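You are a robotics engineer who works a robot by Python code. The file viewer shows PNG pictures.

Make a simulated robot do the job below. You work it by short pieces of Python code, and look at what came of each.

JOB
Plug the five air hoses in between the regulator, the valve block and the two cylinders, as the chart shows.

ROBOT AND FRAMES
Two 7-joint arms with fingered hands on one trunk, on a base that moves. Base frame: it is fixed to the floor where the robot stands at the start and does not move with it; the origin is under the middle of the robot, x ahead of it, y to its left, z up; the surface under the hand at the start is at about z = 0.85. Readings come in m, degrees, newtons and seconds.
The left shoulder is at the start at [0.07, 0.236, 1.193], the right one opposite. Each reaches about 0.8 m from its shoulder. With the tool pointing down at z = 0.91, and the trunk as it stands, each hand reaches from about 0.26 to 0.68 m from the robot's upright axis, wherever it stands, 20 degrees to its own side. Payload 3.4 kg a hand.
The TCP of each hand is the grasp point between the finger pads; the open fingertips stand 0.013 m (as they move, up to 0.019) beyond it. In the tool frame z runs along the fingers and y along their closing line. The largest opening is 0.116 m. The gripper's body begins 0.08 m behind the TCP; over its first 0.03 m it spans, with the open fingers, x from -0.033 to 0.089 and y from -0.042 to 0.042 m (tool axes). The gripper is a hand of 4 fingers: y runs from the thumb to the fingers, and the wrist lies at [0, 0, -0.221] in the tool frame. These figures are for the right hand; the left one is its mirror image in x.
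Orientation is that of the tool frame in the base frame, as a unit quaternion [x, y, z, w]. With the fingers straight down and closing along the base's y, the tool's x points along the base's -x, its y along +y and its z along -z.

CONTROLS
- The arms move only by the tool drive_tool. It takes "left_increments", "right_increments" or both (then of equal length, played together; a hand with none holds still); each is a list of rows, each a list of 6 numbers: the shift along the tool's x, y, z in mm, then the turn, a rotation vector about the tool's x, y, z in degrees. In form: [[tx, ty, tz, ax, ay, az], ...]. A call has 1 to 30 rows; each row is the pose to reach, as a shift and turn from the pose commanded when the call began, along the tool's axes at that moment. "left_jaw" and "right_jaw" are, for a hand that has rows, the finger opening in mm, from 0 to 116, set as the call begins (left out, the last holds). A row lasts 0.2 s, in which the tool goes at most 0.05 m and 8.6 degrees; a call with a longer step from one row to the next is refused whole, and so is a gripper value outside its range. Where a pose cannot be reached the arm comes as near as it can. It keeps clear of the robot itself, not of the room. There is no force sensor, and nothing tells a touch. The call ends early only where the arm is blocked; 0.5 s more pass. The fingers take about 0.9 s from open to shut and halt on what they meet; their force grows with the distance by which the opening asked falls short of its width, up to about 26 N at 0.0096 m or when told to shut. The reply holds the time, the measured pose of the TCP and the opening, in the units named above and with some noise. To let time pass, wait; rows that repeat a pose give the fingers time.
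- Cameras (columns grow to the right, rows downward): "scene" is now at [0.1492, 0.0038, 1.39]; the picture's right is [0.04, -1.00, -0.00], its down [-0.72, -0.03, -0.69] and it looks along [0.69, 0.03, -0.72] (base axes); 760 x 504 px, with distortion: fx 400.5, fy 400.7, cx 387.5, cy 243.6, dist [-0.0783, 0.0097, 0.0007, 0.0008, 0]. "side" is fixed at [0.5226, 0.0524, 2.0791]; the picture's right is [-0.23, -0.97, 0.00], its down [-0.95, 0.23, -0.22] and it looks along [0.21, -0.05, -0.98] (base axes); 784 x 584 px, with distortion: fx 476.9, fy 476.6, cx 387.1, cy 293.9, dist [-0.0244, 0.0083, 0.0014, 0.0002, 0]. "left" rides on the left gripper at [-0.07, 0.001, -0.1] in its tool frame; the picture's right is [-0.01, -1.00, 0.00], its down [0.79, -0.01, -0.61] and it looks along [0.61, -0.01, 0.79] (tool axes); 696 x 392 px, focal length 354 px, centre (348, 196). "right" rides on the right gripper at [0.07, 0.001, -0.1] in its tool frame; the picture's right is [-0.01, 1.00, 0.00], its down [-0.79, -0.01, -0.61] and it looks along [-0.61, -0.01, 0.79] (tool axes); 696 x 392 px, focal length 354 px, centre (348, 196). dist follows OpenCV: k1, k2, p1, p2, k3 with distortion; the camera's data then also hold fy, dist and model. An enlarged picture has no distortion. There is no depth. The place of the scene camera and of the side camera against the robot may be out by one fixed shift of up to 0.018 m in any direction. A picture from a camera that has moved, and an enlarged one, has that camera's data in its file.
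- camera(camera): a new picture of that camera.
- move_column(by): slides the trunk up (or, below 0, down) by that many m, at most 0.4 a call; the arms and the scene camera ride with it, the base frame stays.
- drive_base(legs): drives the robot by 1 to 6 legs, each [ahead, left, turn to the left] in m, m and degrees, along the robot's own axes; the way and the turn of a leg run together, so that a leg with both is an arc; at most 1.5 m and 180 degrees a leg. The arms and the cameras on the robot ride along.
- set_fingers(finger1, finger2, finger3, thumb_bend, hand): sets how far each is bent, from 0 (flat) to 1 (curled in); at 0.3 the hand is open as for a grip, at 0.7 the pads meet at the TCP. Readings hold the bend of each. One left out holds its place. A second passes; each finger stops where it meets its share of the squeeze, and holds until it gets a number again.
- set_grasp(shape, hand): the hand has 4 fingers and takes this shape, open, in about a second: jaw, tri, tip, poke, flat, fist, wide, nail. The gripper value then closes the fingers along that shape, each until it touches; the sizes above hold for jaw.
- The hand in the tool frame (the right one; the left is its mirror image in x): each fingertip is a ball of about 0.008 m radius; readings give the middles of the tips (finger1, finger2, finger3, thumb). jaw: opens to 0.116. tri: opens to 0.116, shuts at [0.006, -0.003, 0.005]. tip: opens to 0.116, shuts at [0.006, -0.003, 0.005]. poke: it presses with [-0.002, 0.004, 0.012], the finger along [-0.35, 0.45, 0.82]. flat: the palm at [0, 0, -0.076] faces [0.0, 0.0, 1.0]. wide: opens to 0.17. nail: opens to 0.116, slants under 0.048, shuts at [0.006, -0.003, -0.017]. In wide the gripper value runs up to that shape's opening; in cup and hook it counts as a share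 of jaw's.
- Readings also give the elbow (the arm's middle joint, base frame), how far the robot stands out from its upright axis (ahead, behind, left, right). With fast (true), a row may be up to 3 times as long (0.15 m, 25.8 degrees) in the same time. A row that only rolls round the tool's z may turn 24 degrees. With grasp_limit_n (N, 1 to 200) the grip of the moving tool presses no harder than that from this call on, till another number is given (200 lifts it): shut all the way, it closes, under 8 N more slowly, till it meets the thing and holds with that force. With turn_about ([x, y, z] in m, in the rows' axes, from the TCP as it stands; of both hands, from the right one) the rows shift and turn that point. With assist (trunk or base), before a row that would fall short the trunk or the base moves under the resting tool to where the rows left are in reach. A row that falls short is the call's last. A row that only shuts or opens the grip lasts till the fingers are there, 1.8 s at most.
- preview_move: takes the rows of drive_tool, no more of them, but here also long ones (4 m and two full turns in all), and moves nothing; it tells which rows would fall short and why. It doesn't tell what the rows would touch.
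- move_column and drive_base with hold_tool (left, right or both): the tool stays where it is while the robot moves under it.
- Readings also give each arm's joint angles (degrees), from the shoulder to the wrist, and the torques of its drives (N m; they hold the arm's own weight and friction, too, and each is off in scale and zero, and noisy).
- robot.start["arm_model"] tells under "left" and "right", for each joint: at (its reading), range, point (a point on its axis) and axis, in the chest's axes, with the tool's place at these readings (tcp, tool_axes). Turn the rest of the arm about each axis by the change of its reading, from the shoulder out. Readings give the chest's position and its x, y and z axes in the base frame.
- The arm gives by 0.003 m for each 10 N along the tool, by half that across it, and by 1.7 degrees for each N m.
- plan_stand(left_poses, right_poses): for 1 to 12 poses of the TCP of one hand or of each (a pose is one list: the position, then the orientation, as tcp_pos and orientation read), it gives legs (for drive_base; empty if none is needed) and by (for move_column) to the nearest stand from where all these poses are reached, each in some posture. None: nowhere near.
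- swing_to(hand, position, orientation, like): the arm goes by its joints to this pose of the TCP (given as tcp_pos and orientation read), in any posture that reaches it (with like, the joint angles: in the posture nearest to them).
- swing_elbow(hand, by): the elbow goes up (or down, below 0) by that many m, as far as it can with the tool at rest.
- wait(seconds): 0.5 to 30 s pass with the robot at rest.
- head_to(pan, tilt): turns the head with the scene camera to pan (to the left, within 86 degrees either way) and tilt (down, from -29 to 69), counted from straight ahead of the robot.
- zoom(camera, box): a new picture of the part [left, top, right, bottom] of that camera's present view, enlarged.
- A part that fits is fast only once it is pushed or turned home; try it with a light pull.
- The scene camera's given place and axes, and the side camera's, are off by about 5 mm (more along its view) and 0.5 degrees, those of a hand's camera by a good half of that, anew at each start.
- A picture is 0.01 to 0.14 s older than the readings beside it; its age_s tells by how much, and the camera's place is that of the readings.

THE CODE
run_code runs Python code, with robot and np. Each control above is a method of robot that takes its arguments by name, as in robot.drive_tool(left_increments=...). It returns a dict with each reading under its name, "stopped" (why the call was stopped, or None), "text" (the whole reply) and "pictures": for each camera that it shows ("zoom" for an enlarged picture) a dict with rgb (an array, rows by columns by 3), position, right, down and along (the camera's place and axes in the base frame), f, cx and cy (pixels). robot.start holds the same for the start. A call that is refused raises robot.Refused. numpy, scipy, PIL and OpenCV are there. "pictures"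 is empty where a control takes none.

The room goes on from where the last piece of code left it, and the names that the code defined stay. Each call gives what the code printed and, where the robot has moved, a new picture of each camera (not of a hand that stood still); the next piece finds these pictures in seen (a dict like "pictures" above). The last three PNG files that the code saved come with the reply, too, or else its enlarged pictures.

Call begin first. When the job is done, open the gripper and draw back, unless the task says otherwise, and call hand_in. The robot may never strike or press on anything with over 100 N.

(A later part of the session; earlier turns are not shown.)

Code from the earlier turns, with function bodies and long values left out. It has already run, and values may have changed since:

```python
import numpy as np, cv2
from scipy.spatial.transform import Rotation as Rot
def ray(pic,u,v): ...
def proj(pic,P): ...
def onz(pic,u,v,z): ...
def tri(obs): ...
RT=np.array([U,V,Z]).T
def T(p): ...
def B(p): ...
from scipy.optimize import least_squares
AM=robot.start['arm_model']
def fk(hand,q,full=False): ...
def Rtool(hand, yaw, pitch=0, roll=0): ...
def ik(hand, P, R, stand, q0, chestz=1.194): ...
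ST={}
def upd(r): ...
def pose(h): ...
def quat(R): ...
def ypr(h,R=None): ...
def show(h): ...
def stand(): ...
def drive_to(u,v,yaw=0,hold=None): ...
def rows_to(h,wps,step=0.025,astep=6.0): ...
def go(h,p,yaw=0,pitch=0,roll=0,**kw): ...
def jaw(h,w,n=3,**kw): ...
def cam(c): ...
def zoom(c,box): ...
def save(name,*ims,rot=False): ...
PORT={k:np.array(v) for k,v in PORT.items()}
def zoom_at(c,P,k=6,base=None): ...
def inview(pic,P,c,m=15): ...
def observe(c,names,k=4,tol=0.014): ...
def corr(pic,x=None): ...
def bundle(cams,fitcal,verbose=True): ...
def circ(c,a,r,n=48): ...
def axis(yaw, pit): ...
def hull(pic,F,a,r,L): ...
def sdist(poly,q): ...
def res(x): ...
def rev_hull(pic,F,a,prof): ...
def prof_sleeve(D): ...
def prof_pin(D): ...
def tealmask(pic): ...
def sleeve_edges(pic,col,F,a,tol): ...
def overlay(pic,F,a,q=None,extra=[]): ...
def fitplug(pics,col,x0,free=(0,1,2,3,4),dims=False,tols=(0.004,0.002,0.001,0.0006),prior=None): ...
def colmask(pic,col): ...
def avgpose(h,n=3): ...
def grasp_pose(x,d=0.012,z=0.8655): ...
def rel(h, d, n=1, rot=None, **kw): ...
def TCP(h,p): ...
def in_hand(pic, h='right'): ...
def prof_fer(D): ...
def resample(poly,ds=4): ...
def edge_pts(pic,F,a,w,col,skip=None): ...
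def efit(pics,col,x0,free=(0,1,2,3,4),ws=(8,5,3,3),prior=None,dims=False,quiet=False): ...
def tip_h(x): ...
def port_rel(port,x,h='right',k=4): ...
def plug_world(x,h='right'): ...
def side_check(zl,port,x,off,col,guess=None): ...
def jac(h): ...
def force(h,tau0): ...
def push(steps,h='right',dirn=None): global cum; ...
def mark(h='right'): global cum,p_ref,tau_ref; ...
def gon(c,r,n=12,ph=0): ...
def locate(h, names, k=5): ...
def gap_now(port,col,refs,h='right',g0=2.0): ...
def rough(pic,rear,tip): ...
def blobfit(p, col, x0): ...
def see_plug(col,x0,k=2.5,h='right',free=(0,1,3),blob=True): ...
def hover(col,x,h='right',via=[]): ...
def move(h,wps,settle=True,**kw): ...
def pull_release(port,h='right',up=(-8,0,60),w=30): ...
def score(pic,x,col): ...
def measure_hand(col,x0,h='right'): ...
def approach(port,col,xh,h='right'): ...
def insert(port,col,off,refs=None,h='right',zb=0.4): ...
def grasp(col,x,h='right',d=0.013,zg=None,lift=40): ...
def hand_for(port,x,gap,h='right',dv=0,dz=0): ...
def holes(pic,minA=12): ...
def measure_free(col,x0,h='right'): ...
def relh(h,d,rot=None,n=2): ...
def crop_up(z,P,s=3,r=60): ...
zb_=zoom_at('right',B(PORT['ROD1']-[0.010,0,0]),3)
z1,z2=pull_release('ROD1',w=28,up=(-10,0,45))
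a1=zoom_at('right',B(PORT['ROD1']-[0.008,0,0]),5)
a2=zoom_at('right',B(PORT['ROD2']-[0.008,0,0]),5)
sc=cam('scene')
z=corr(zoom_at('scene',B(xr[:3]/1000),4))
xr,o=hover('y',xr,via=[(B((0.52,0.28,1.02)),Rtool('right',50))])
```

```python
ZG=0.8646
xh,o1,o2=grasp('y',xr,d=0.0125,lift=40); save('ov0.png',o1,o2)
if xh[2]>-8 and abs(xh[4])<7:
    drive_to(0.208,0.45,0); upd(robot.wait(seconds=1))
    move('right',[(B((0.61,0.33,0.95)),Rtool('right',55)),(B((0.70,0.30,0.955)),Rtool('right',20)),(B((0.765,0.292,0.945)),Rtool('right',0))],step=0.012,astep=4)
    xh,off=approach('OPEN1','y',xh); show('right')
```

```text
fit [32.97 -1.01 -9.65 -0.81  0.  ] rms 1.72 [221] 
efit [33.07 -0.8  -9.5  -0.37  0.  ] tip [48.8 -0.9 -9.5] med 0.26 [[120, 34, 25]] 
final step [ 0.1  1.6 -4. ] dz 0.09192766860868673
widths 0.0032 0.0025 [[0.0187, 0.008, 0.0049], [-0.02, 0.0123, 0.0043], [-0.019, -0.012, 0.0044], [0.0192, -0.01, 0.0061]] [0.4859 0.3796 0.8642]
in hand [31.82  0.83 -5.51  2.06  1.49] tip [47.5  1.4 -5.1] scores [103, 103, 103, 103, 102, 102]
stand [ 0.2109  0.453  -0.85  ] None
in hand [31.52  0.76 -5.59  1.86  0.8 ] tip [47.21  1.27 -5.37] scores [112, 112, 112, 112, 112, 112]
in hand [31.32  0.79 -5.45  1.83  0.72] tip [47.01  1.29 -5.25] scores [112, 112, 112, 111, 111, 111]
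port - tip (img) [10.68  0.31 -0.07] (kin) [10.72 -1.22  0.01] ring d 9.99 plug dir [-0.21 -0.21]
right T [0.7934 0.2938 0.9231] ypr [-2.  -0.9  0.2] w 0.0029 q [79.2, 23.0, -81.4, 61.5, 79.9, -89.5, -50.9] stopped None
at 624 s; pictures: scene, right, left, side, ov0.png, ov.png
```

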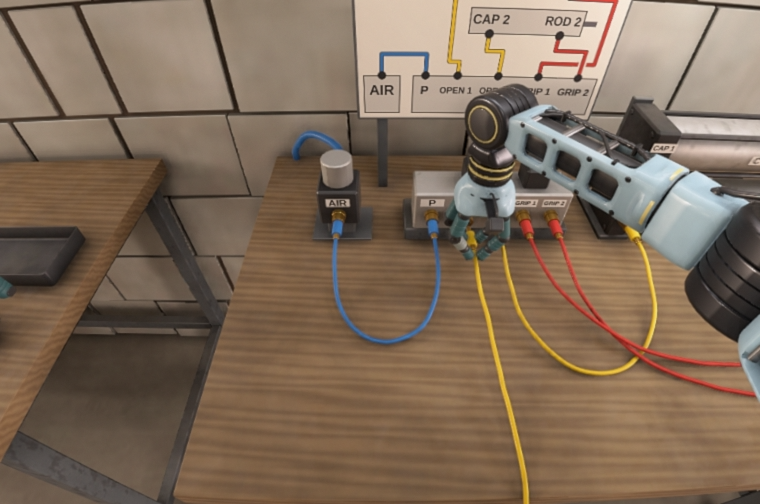

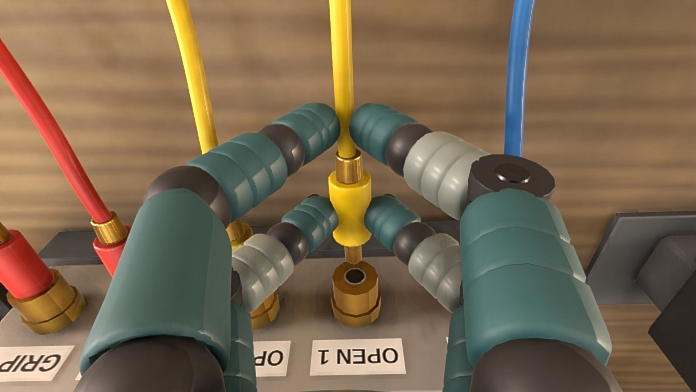

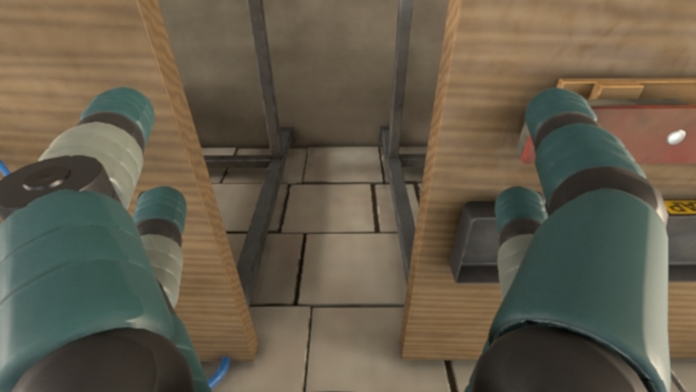

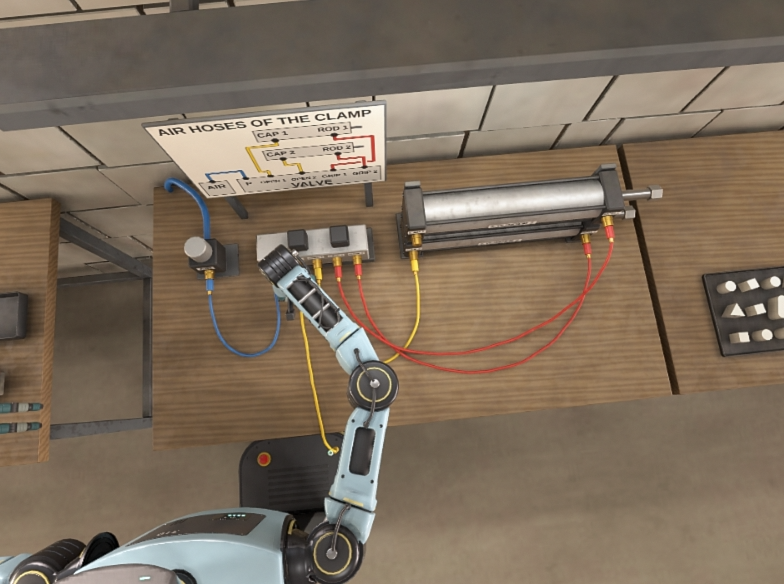

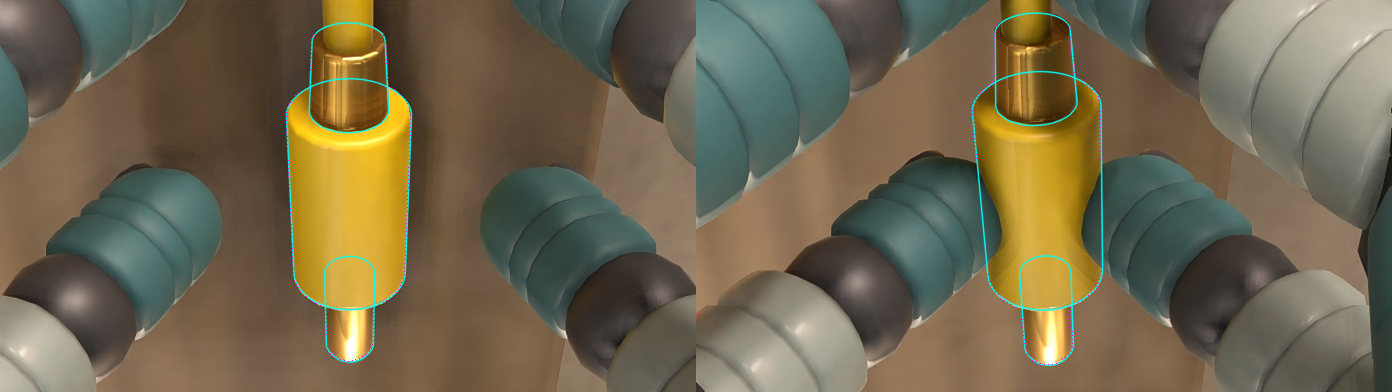

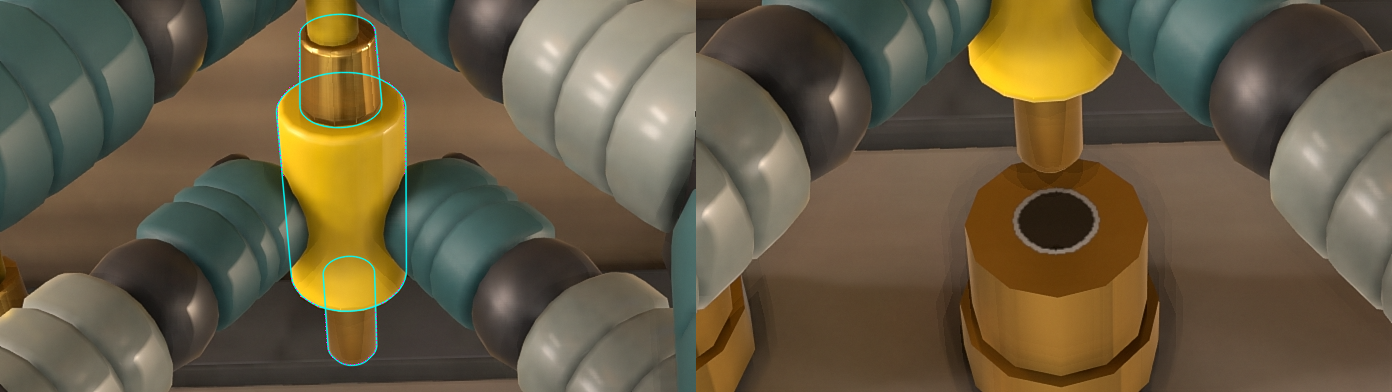

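```python
za,im,ok=insert('OPEN1','y',off,zb=0.7); save('ov.png',za,im)
```

```text
cmd 2.5 moved [ 2.7 -0.2  0.3] F [0.3 0.2 0.6] ypr [-1.9 -0.8  0.2] 
cmd 5.0 moved [ 5.1 -0.2  2. ] F [0.6 0.1 0.3] ypr [-1.9 -0.7  0.2] 
cmd 7.5 moved [7.4 0.5 0.7] F [ 4.2  0.1 -0.6] ypr [-1.8 -0.8  0.2] 
cmd 10.5 moved [ 9.3 -0.1  0.2] F [ 4.2  0.1 -1.2] ypr [-1.9 -0.8  0.1] 
cmd 13.5 moved [10.4 -0.4  1.4] F [ 6.4  0.1 -1.3] ypr [-1.8 -0.8  0.1] 
cmd 16.0 moved [12.5  0.4  0.7] F [ 9.5  0.5 -0.9] ypr [-1.8 -0.8  0.1] 
cmd 18.0 moved [13.8  0.   1.7] F [13.   0.3 -1.4] ypr [-1.8 -0.8  0.1] 
cmd 20.0 moved [14.1 -0.2  1.7] F [15.8  0.9 -1.1] ypr [-1.8 -0.9  0. ] 
cmd 21.5 moved [17.1 -0.1  1.8] F [12.3  0.9 -1.5] ypr [-1.8 -0.9  0. ] 
cmd 23.0 moved [18.6  0.4  2. ] F [13.   0.6 -1.5] ypr [-1.8 -0.9  0. ] 
cmd 24.5 moved [18.9  0.5  2.2] F [16.8  0.6 -0.9] ypr [-1.8 -0.9  0. ]
at 637 s; pictures: scene, right, side, ov.png
```

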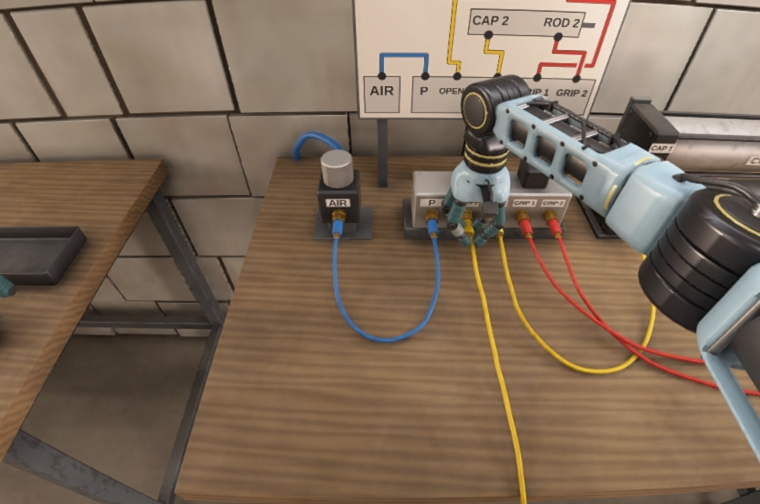

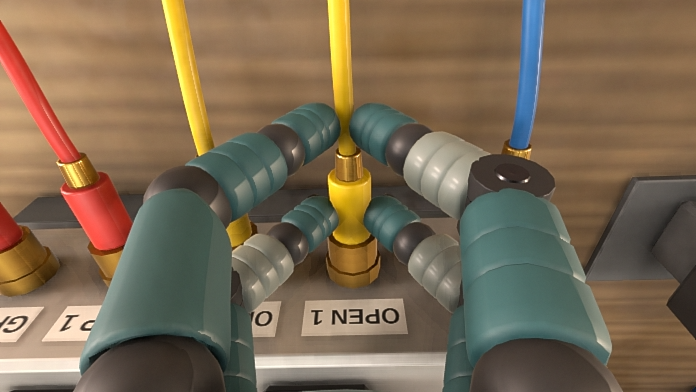

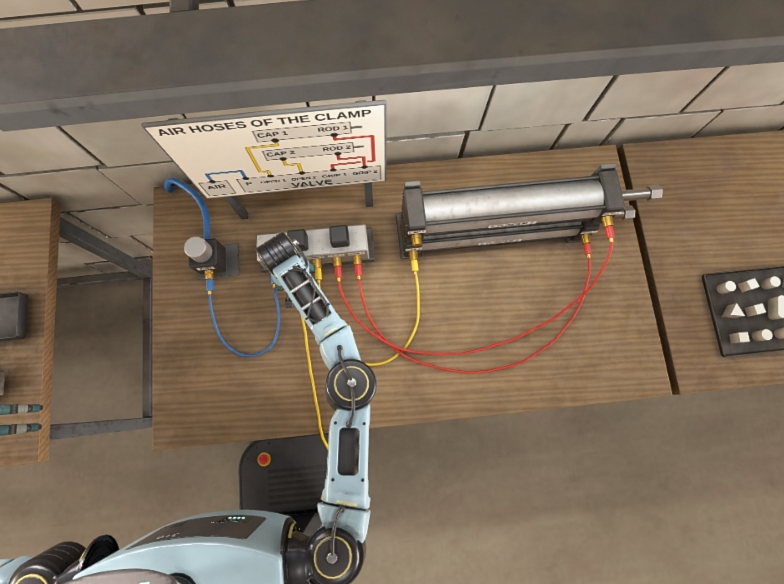

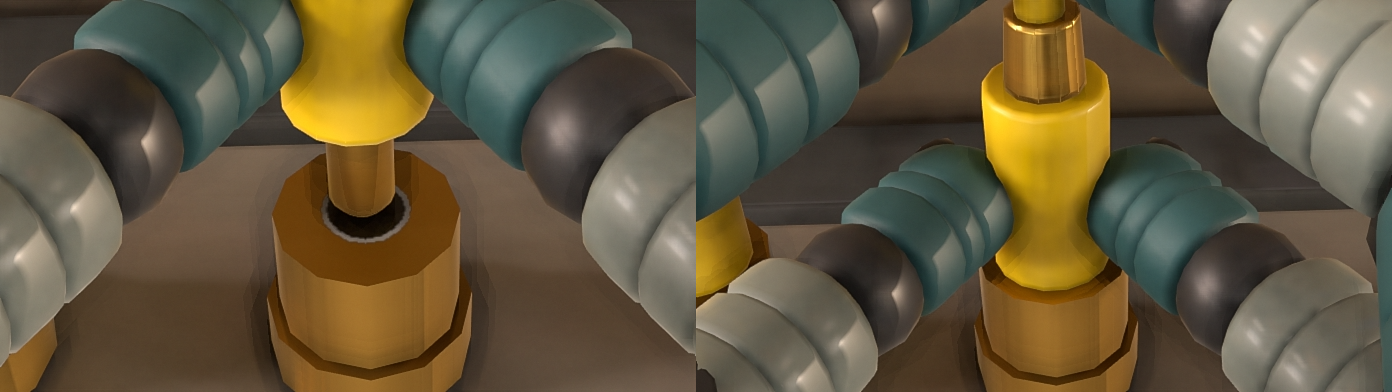

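```python
z1,z2=pull_release('OPEN1',w=28,up=(-5,0,60)); save('ov0.png',z1,z2)
move('right',[(B((0.72,0.25,1.04)),Rtool('right',0)),(B((0.62,0.05,1.08)),Rtool('right',0))])
drive_to(-0.08,0.40,0); upd(robot.wait(seconds=2)); show('right'); show('left')
sc=cam('scene'); sd=cam('side')
z=zoom_at('scene',B((0.42,0.22,0.76)),2.5); z2=zoom_at('side',B((0.42,0.23,0.8)),4); save('ov.png',z,z2)
```

```text
cmd 21.5 moved [18.6  0.5  2.2] F [10.   1.1 -1.4] ypr [-1.8 -0.8  0.1] 
cmd 20.0 moved [18.4  0.5  2.2] F [ 6.9  1.1 -2.1] ypr [-1.9 -0.7  0.2] 
cmd 18.5 moved [18.2  0.6  2. ] F [ 3.1  0.8 -4.8] ypr [-2.  -0.6  0.1] 
cmd 17.0 moved [18.2  0.6  2.1] F [ 1.3  0.3 -2. ] ypr [-2.  -0.6  0.1] 
cmd 15.5 moved [18.2 -0.2  1.8] F [-3.7  0.3 -2.6] ypr [-2.  -0.6  0.1] 
cmd 17.0 moved [18.3 -0.2  1.8] F [-1.2  0.6 -1.3] ypr [-2.  -0.4  0.2] 
stand [-0.0808  0.3959 -0.55  ] None
right T [ 0.3269 -0.0061  1.0803] ypr [ 0.1 -0.1 -0.1] w 0.0284 q [86.0, 80.6, -68.2, 106.9, 94.7, -107.3, -63.9] stopped None
left T [0.2624 0.8126 1.0995] ypr [-0.7 -0.1 -0. ] w 0.116 q [94.0, 96.0, -71.6, 118.4, 100.7, -109.9, -65.9] stopped None
at 655 s; pictures: scene, right, left, side, ov0.png, ov.png
```

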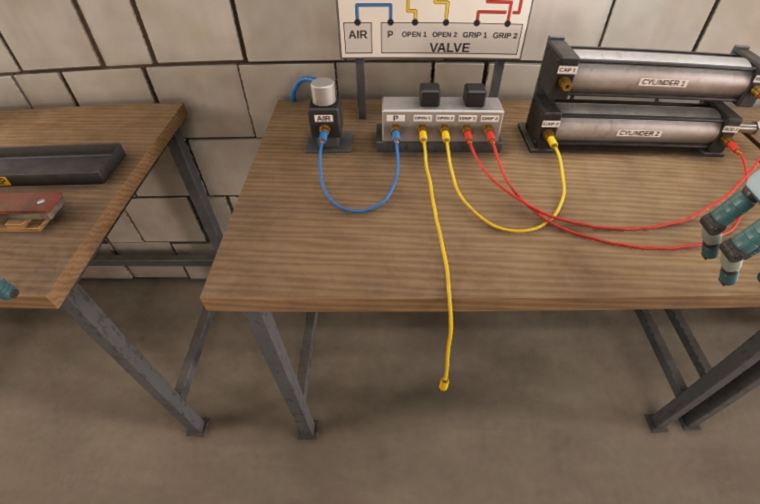

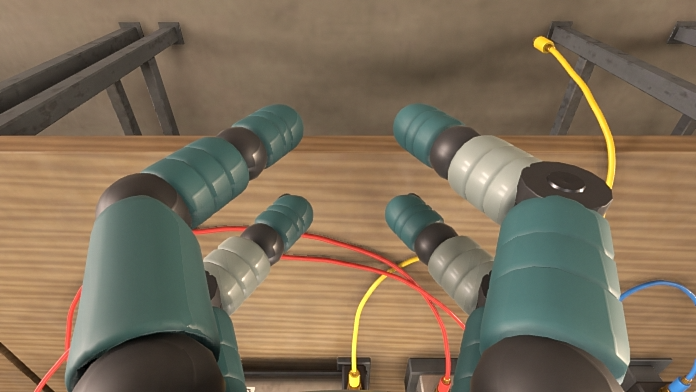

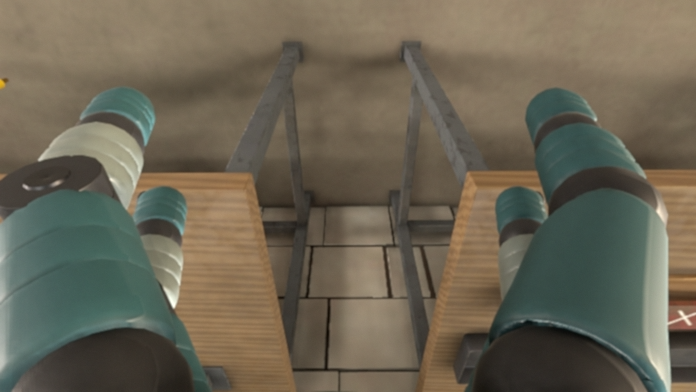

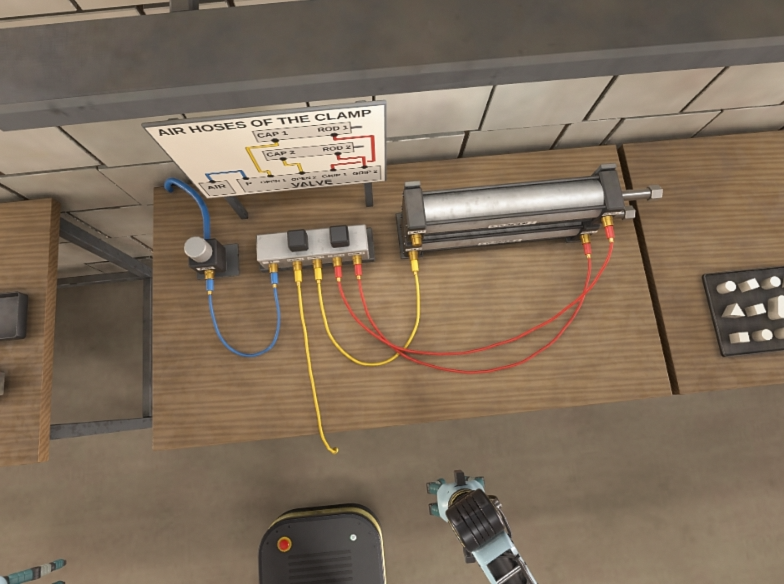

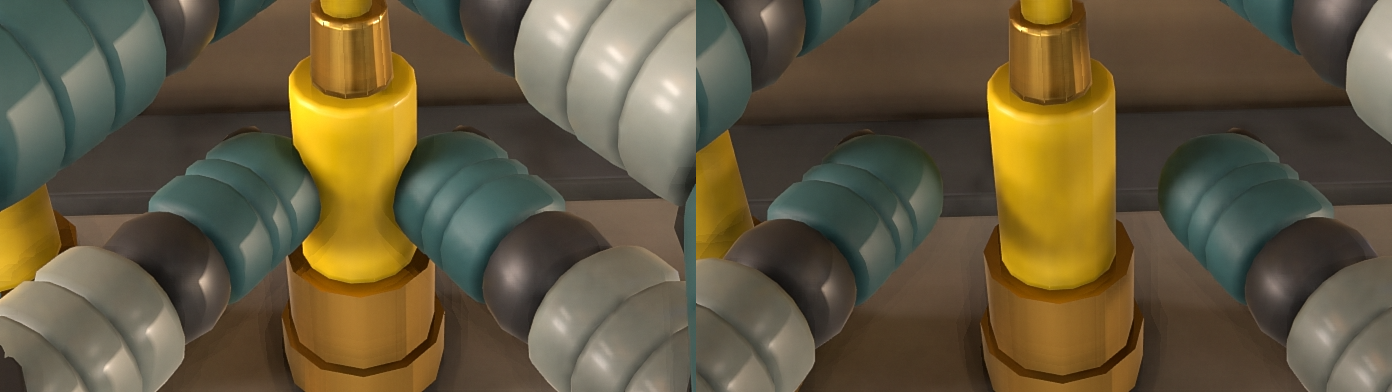

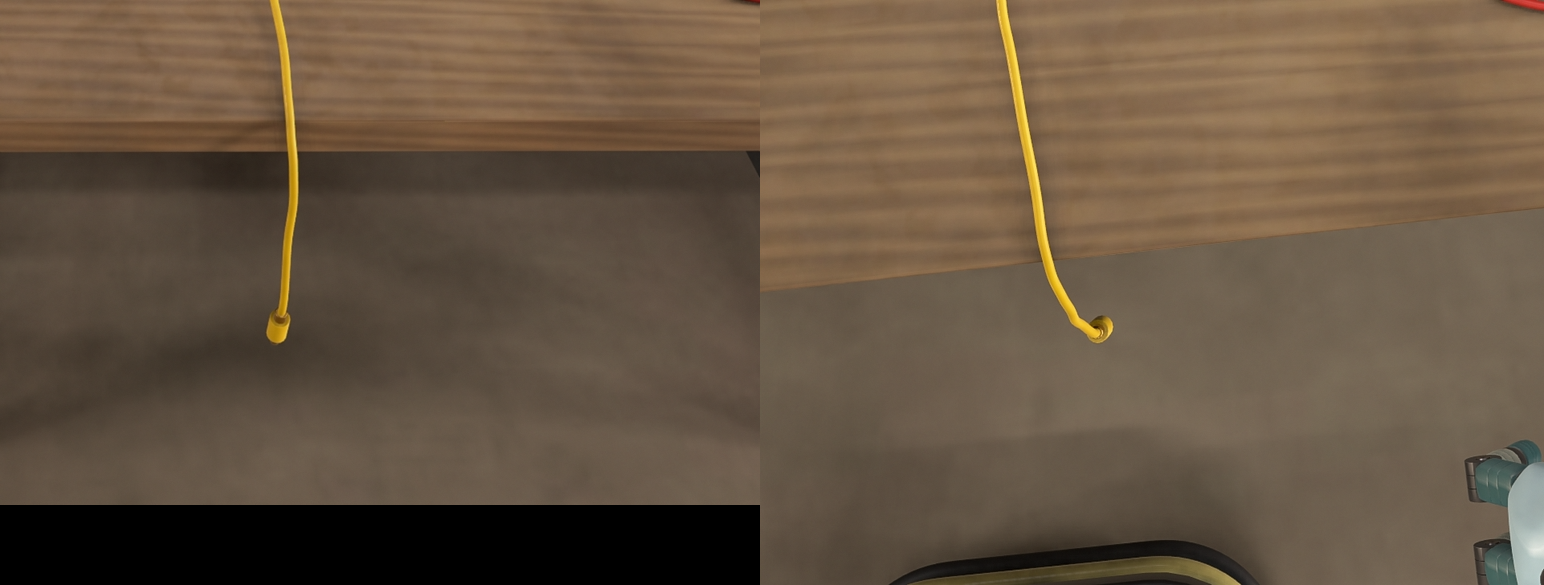

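```python
rc=cam('right')
Pm,e=tri([(corr(z),277.5,327),(corr(rc),543,44)]); print('sleeve middle',T(Pm),e)
q=np.array(ST['right_joint angles'],float)
def track(wps,q):
    for (p,y,pi,st,cz) in wps:
        q,e,el=ik('right',B(p),Rtool('right',y,pi),st,q,cz); print(p,y,pi,st,cz,'->',q,e,el)
    return q
W=[((0.58,-0.03,1.0),-60,0,(0.1,0.3,0),1.19),((0.42,0.02,0.95),-110,-5,(0.0,0.35,0),1.19),((0.37,0.08,0.91),-130,-18,(-0.15,0.35,0),1.15),((0.33,0.13,0.88),-150,-30,(-0.15,0.35,0),1.10),((0.33,0.17,0.83),-165,-45,(-0.15,0.35,0),1.05),((0.33,0.21,0.78),-180,-60,(-0.15,0.35,0),1.0),((0.36,0.22,0.74),-180,-75,(-0.15,0.35,0),0.94),((0.385,0.23,0.71),-180,-90,(-0.15,0.35,0),0.94),((0.33,0.23,0.71),-180,-90,(-0.15,0.35,0),0.94)]
q=track(W,np.array([85,50,-80,90,88,-90,0.]))
```

```text
sleeve middle [0.3926 0.2645 0.6531] [0.8, 0.8]
(0.58, -0.03, 1.0) -60 0 (0.1, 0.3, 0) 1.19 -> [ 86.  64. -80.  97.  89. -97.   3.] 0.0 [ 0.31 -0.17  1.19]
(0.42, 0.02, 0.95) -110 -5 (0.0, 0.35, 0) 1.19 -> [ 80.  78. -83. 114.  90. -84.  55.] 0.0 [ 0.15 -0.15  1.18]
(0.37, 0.08, 0.91) -130 -18 (-0.15, 0.35, 0) 1.15 -> [ 78.  64. -81.  99.  90. -72.  73.] 0.0 [ 0.06 -0.12  1.13]
(0.33, 0.13, 0.88) -150 -30 (-0.15, 0.35, 0) 1.1 -> [ 77.  74. -81. 124.  73. -61. 113.] 0.0 [ 0.02 -0.14  1.08]
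(0.33, 0.17, 0.83) -165 -45 (-0.15, 0.35, 0) 1.05 -> [ 72.  71. -86. 136.  38. -60. 153.] 0.0 [ 0.03 -0.13  1.02]
(0.33, 0.21, 0.78) -180 -60 (-0.15, 0.35, 0) 1.0 -> [ 50.  52. -77. 137.   1. -84. 172.] 0.0 [ 0.07 -0.09  0.88]
(0.36, 0.22, 0.74) -180 -75 (-0.15, 0.35, 0) 0.94 -> [ 40.  48. -72. 131. -22. -78. 172.] 0.0 [ 0.05 -0.07  0.79]
(0.385, 0.23, 0.71) -180 -90 (-0.15, 0.35, 0) 0.94 -> [  9.  31. -49. 116. -58. -54. 172.] 0.0 [-0.03 -0.01  0.7 ]
(0.33, 0.23, 0.71) -180 -90 (-0.15, 0.35, 0) 0.94 -> [ -0.  34. -49. 124. -64. -57. 172.] 0.0 [-0.07 -0.02  0.7 ]
at 655 s; pictures: none, as the robot has not moved
```

```python
RG=np.array(AM['right']['range'])
def ik2(P,R,st,q0,cz):
    Rc=RT@Rot.from_euler('z',st[2],degrees=True).as_matrix(); pc=B([st[0],st[1],cz]); Pl=Rc.T@(P-pc); Rl=Rc.T@R
    def res(q):
        p,r=fk('right',q); m=np.minimum(q-RG[:,0],RG[:,1]-q)
        return np.r_[(p-Pl)*1000,Rot.from_matrix(Rl.T@r).as_rotvec(degrees=True)*3,(q-q0)*0.004,np.maximum(0,25-m)*0.02]
    s=least_squares(res,np.clip(q0,RG[:,0]+1,RG[:,1]-1),bounds=(RG[:,0],RG[:,1]))
    return s.x,float(np.linalg.norm(s.fun[:6])),T(Rc@fk('right',s.x,True)[2][3]+pc)
for yaw in (-90,-110,-130,-150):
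  for st,cz in (((-0.05,0.30,0),0.98),((-0.12,0.40,0),0.98),((-0.05,0.2,0),1.05)):
    q=np.array([80,70,-83,110,90,-84,50.]); out=[]
    for s in np.linspace(0,1,7):
        p=np.array([0.40,0.10,0.93])*(1-s)+np.array([0.39,0.265,0.675])*s-[0.06*np.sin(np.pi*s),0,0]
        q,e,el=ik2(B(p),Rtool('right',-100*(1-s)+yaw*s,-90*s),st,q,1.19*(1-s)+cz*s); out.append((q.copy(),e))
    Q=np.array([o[0] for o in out]); print(yaw,st,cz,'end',q.round(0),'el',el.round(2),'maxerr',round(max(o[1] for o in out),1),'margin',np.minimum(Q-RG[:,0],RG[:,1]-Q).min(0).round(0),'min|j6|',np.abs(Q[:,5]).min().round(0))
```

```text
-90 (-0.05, 0.3, 0) 0.98 end [ 23.  35. -46.  79. 140. -62. -16.] el [ 0.13 -0.08  0.77] maxerr 0.0 margin [ 89.  58.  61.  21.  24.  27. 106.] min|j6| 38.0
-90 (-0.12, 0.4, 0) 0.98 end [ 36.  30. -42.  47. 140. -86. -20.] el [0.11 0.04 0.8 ] maxerr 0.0 margin [ 88.  53.  61.  43.  23.  27. 129.] min|j6| 57.0
-90 (-0.05, 0.2, 0) 1.05 end [ 26.  15. -50.  57. 135. -61. -26.] el [ 0.15 -0.08  0.82] maxerr 0.0 margin [88. 38. 59. 25. 29. 26. 95.] min|j6| 32.0
-110 (-0.05, 0.3, 0) 0.98 end [  6.  39. -37.  97. 140. -38. -19.] el [ 0.06 -0.09  0.76] maxerr 0.0 margin [ 72.  62.  61.  16.  24.  27. 105.] min|j6| 21.0
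-110 (-0.12, 0.4, 0) 0.98 end [ 15.  37. -29.  76. 140. -58. -16.] el [0.03 0.01 0.77] maxerr 0.0 margin [ 81.  60.  61.  38.  23.  27. 129.] min|j6| 40.0
-110 (-0.05, 0.2, 0) 1.05 end [  49.   28. -107.   77.   51.   39.   94.] el [ 0.2  -0.14  0.88] maxerr 0.0 margin [88. 51. 40. 21. 81. 26. 78.] min|j6| 14.0
-130 (-0.05, 0.3, 0) 0.98 end [ 39.  53. -92. 109.  78.  33.  59.] el [ 0.13 -0.14  0.83] maxerr 0.0 margin [89. 70. 55. 11. 65. 27. 78.] min|j6| 12.0
-130 (-0.12, 0.4, 0) 0.98 end [ -2.  36. -20.  95. 140. -32. -19.] el [-0.04  0.01  0.75] maxerr 0.0 margin [ 64.  59.  61.  31.  23.  27. 125.] min|j6| 22.0
-130 (-0.05, 0.2, 0) 1.05 end [  3.  20. -51.  87.   8.  17.  98.] el [ 0.05 -0.11  0.79] maxerr 0.0 margin [69. 43. 59. 17. 81. 26. 60.] min|j6| 7.0
-150 (-0.05, 0.3, 0) 0.98 end [-24.  12. -24. 113. -38.   5. 128.] el [-0.07  0.02  0.72] maxerr 0.0 margin [42. 35. 60.  6. 79. 27. 25.] min|j6| 5.0
-150 (-0.12, 0.4, 0) 0.98 end [ 40.  58. -90. 105.  96.  42.  50.] el [ 0.06 -0.05  0.85] maxerr 0.0 margin [88. 64. 56. 22. 60. 27. 97.] min|j6| 5.0
-150 (-0.05, 0.2, 0) 1.05 end [-16.   1. -35.  96. -90.  -4. 172.] el [-0.04 -0.02  0.78] maxerr 25.5 margin [50. 24. 59. 13. 74. 26.  0.] min|j6| 4.0
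at 655 s; pictures: none, as the robot has not moved
```

```python
drive_to(-0.06,0.30,0); upd(robot.wait(seconds=0.5))
go('right',(0.30,-0.06,1.02),-90,0); jaw('right',50)
r=upd(robot.move_column(by=-0.21)); upd(robot.wait(seconds=0.5)); show('right'); show('left'); print(ST['chest position'],T(ST['right_elbow']))
def preview(h,wps,step=0.04,astep=8):
    P0,R0=pose(h); rows=rows_to(h,wps,step,astep)[:30]
    inc=[np.r_[R0.T@(P-P0)*1000,Rot.from_matrix(R0.T@R).as_rotvec(degrees=True)].tolist() for P,R in rows]
    r=robot.preview_move(**{h+'_increments':inc}); print(r['text'])
wp=[(B((0.31,0.04,0.72)),Rtool('right',-90,-45)),(B((0.33,0.14,0.675)),Rtool('right',-90,-90)),(B((0.39,0.26,0.675)),Rtool('right',-90,-90))]
preview('right',wp)
```

```text
stand [-0.0643  0.2957 -0.45  ] None
right T [ 0.3008 -0.0608  0.8094] ypr [-89.9  -0.3  -0.2] w 0.0489 q [77.4, 89.0, -70.4, 124.8, 94.1, -95.7, 35.5] stopped None
left T [0.2814 0.7151 0.8891] ypr [-0.5 -0.2 -0. ] w 0.116 q [94.4, 96.1, -72.3, 118.4, 100.5, -109.6, -66.0] stopped None
[-0.0227, 0.3012, 0.9967] [ 0.0367 -0.2146  0.9988]
every row is in reach
right fingertips at the last pose, as now bent (base frame): [[0.455, 0.21, 0.693], [0.455, 0.21, 0.655], [0.39, 0.218, 0.655], [0.39, 0.219, 0.693]]
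at 667 s; pictures: scene, right, left, side
```

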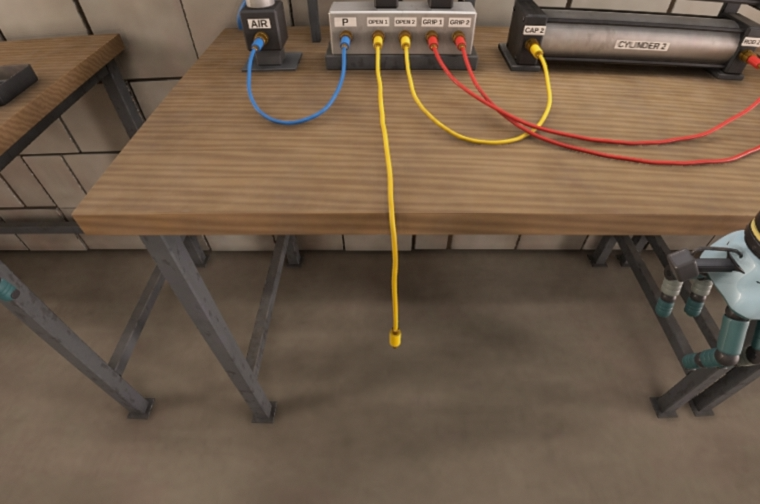

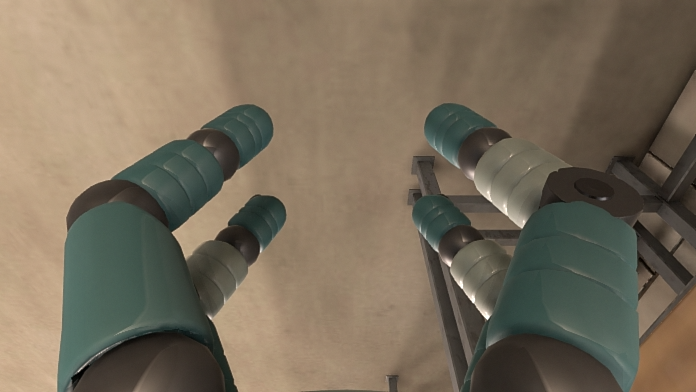

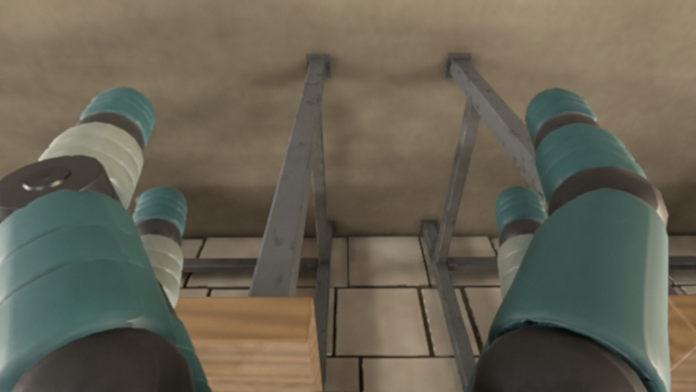

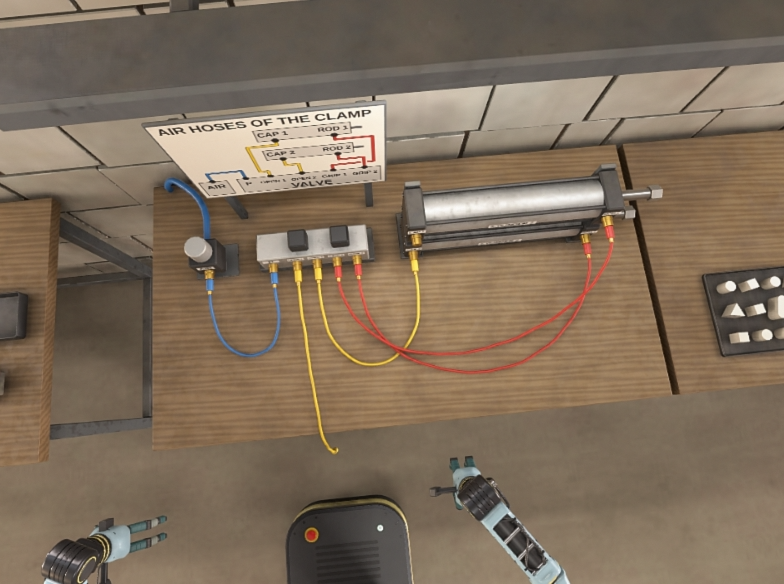

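```python
move('right',wp[:2],step=0.02,astep=5); show('right'); print(T(ST['right_elbow']))
move('right',[(B((0.39,0.195,0.672)),Rtool('right',-90,-90))],step=0.015); show('right'); print(T(ST['right_elbow']))
zh=zoom_at('right',Pm,3); zs=zoom_at('scene',Pm,5); save('ov.png',zh,zs)
```

```text
right T [0.3339 0.1408 0.6753] ypr [-75.  -89.4  14.9] w 0.0491 q [27.8, 58.0, -64.1, 81.6, 165.0, -69.9, -34.7] stopped None
[ 0.0924 -0.1595  0.85  ]
right T [0.3881 0.1956 0.6721] ypr [  93.5  -89.9 -176.3] w 0.0491 q [23.4, 38.1, -43.4, 70.1, 143.1, -72.9, -21.0] stopped None
[ 0.115  -0.0912  0.7928]
at 674 s; pictures: scene, right, side, ov.png
```

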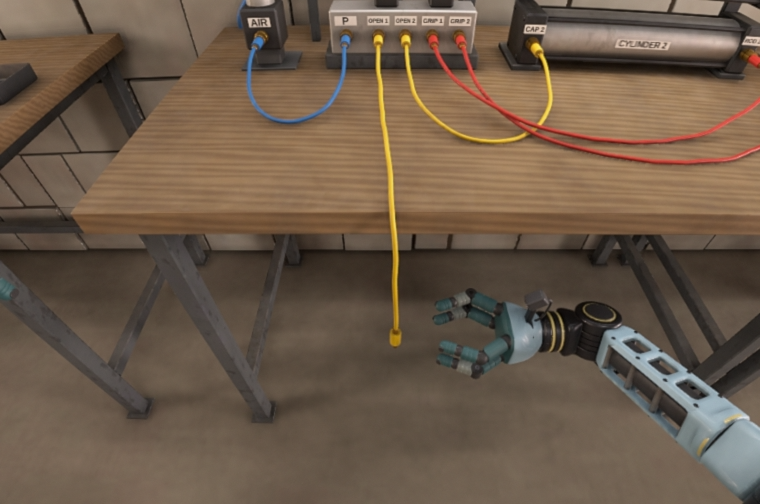

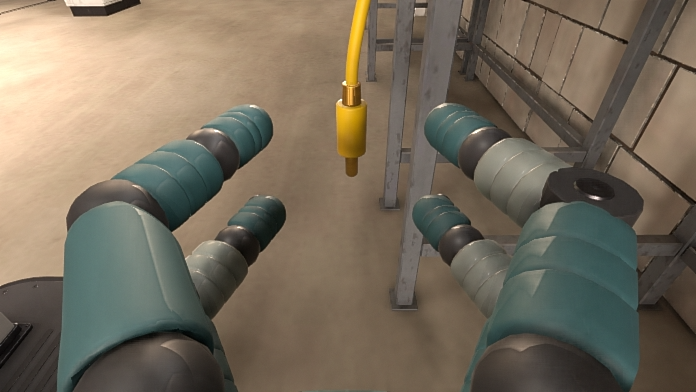

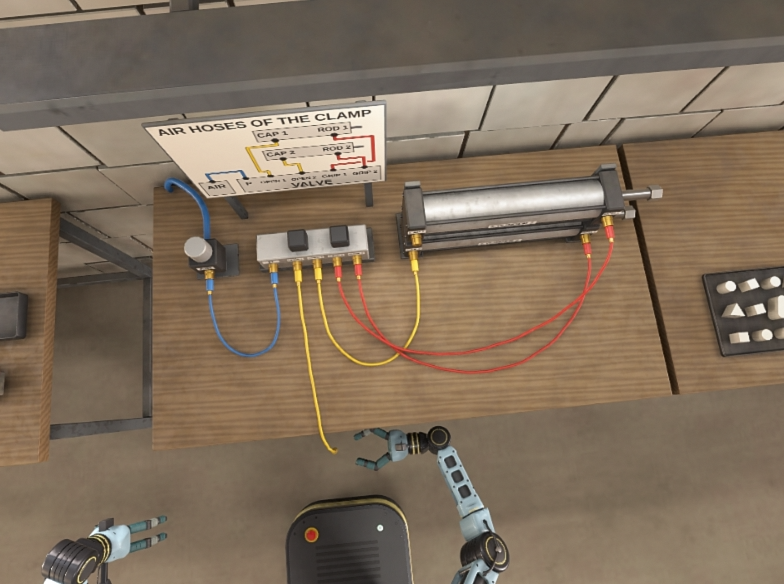

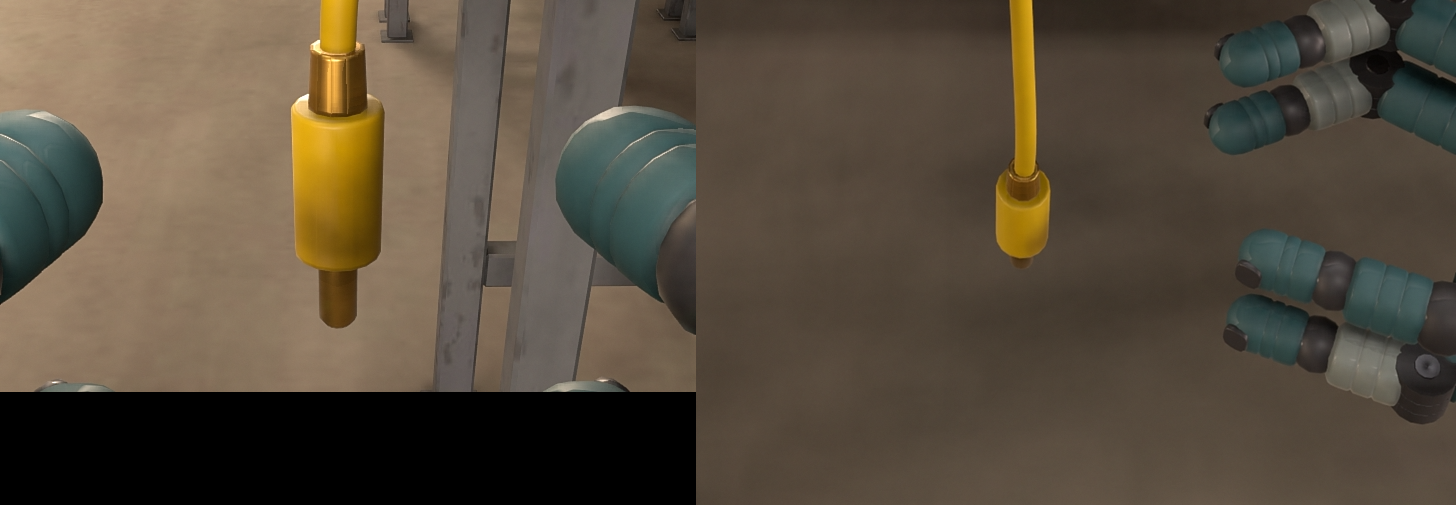

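```python
ph=in_hand(zh); x0=blobfit(ph,'y',np.array([32,0,-69.,0,0])); x0,_=fitplug([ph],'y',x0,free=(0,1,3)); xa,o=efit([ph],'y',x0,ws=(14,9,5,3,3))
tg=np.array([33,-0.6,-4.2])
d=xa[:3]-tg; d[2]+=18; print(d)
relh('right',d,n=8); upd(robot.wait(seconds=1))
zh=zoom_at('right',TCP('right',[-0.018,0,0.022]),3); ph=in_hand(zh); x0=blobfit(ph,'y',np.array([33,-0.6,-22.2,xa[3],0])); xb,o2=efit([ph],'y',x0,ws=(14,9,5,3,3))
save('ov.png',o[0],o2[0])
```

```text
fit [ 32.69   3.49 -69.     5.73   0.  ] rms 1.7 [73] 
efit [ 29.28   0.8  -69.46  -0.16  -0.07] tip [ 45.    0.8 -69.5] med 0.24 [[97, 34, 24]] 
[ -3.7175   1.3969 -47.264 ]
Traceback (most recent call last):
  File "code93", line 6, in <module>
    zh=zoom_at('right',TCP('right',[-0.018,0,0.022]),3); ph=in_hand(zh); x0=blobfit(ph,'y',np.array([33,-0.6,-22.2,xa[3],0])); xb,o2=efit([ph],'y',x0,ws=(14,9,5,3,3))
                                                                            ~~~~~~~^^^^^^^^^^^^^^^^^^^^^^^^^^^^^^^^^^^^^^^^^^
  File "code33", line 13, in blobfit
    i=1+int(np.argmin(np.linalg.norm(cen[1:]-pr,axis=1)))
            ~~~~~~~~~^^^^^^^^^^^^^^^^^^^^^^^^^^^^^^^^^^^
ValueError: attempt to get argmin of an empty sequence
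at 678 s; pictures: scene, right, side, 1187_zoom.png
```

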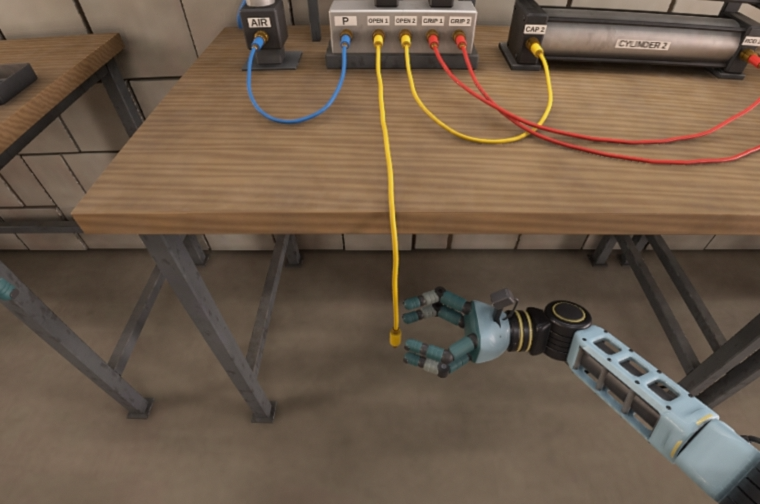

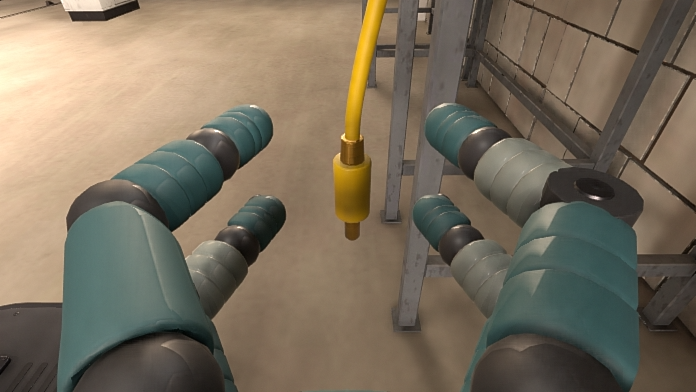

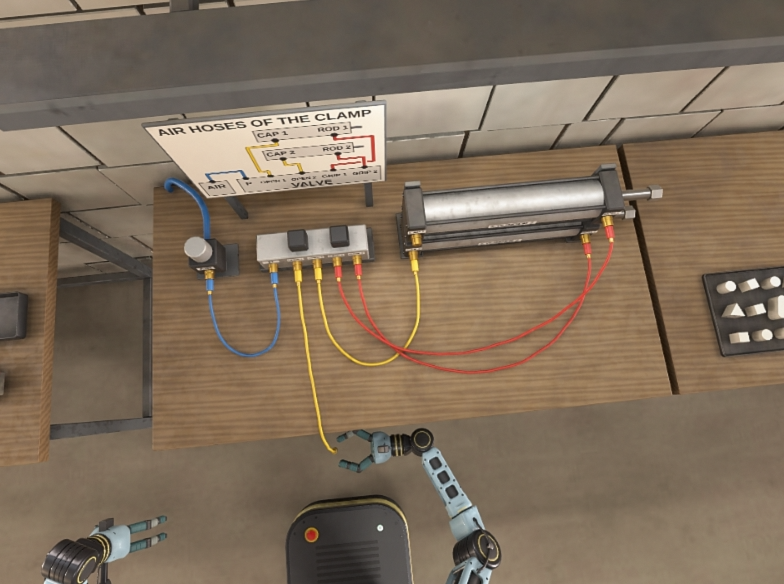

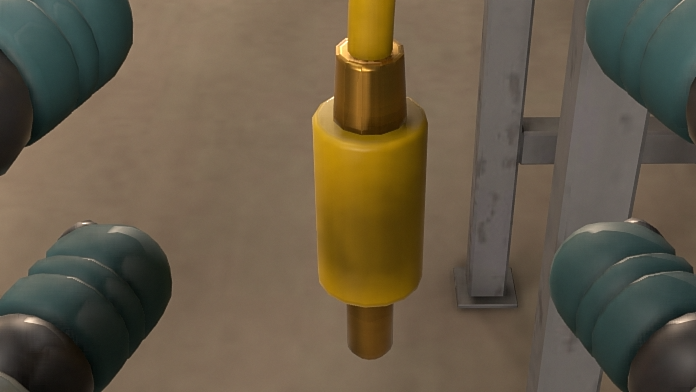

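```python
xb,o2=efit([ph],'y',[33,0.5,-22.2,0,0],ws=(14,14,9,5,3,3))
jaw('right',32)
relh('right',xb[:3]-tg,n=4); upd(robot.wait(seconds=1))
xf,o=measure_free('y',[33,-0.6,-4.2,0,0]); save('ov.png',o2[0],o)
```

```text
efit [ 34.03   0.9  -22.68  -0.17  -0.14] tip [ 49.7   0.9 -22.7] med 0.24 [[113, 35, 26]] 
free [33.03 -2.2  -4.03 -0.21  0.57] [160, 159, 159, 159, 159]
at 682 s; pictures: scene, right, side, ov.png
```

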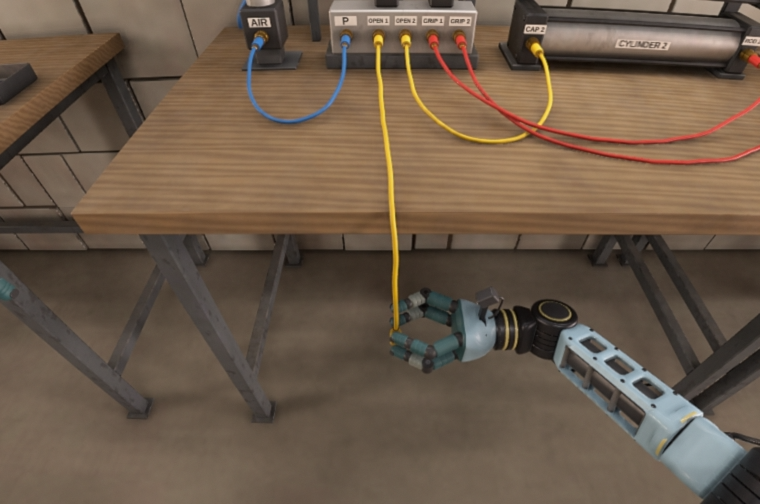

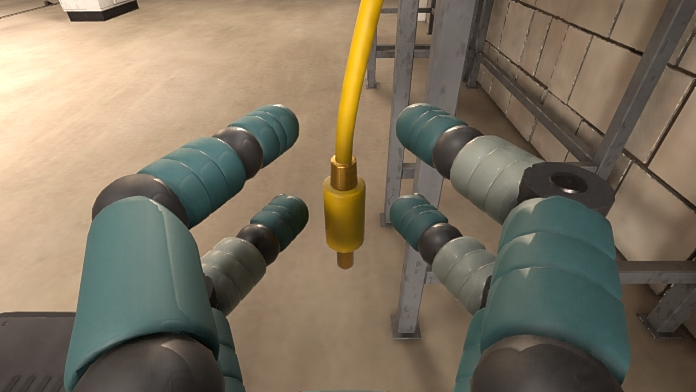

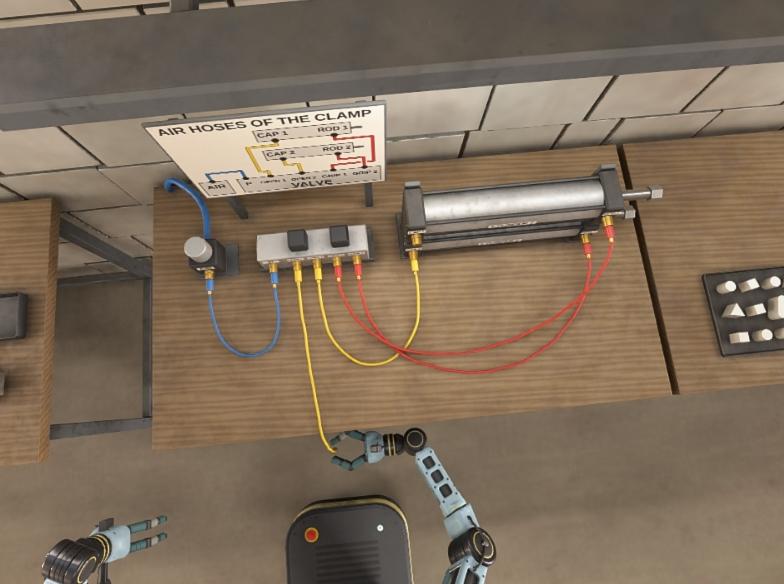

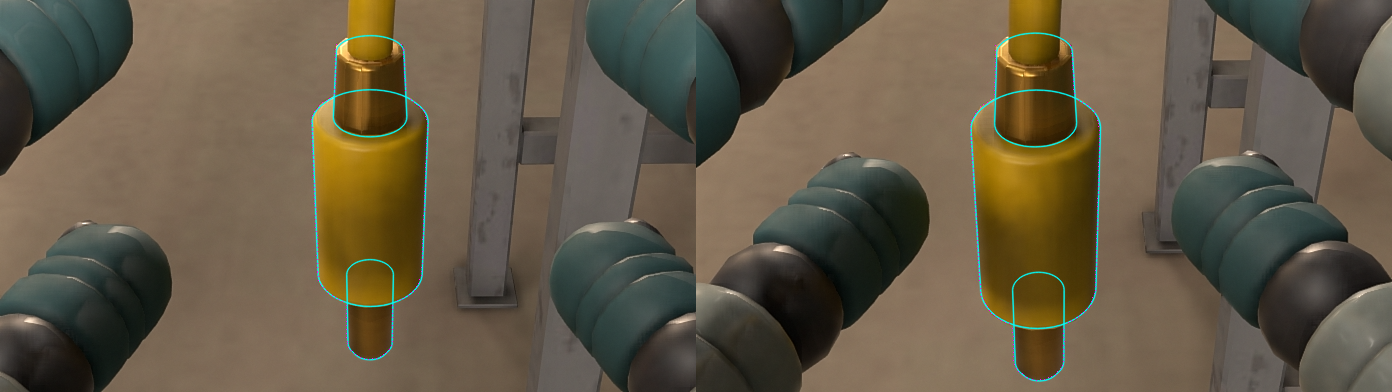

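```python
relh('right',[0.3,-1.2,0.3]); upd(robot.wait(seconds=0.5))
jaw('right',0,n=1,grasp_limit_n=5); jaw('right',0,n=3,grasp_limit_n=200); print(ST['right_fingertips']); upd(robot.wait(seconds=1))
xh,o=measure_hand('y',[32.7,-0.8,-4.3,0,0.5]); save('ov.png',o); show('right')
wp=[(B((0.35,0.22,0.74)),Rtool('right',-95,-75)),(B((0.33,0.17,0.82)),Rtool('right',-105,-45))]
preview('right',wp)
```

```text
[[0.019, 0.0113, 0.005], [-0.0195, 0.0135, 0.0039], [-0.0193, -0.0113, 0.0035], [0.0178, -0.0074, 0.0063]]
in hand [32.09 -0.68 -3.81 -3.12 -0.35] tip [47.76 -1.53 -3.91] scores [114, 114, 113, 113, 113, 113]
right T [0.3899 0.2596 0.674 ] ypr [  93.5  -89.5 -176.2] w 0.0015 q [23.9, 31.7, -45.1, 72.6, 139.0, -65.7, -18.5] stopped None
every row is in reach
right fingertips at the last pose, as now bent (base frame): [[0.366, 0.14, 0.83], [0.357, 0.113, 0.804], [0.334, 0.123, 0.804], [0.349, 0.147, 0.829]]
at 687 s; pictures: scene, right, side, ov.png
```

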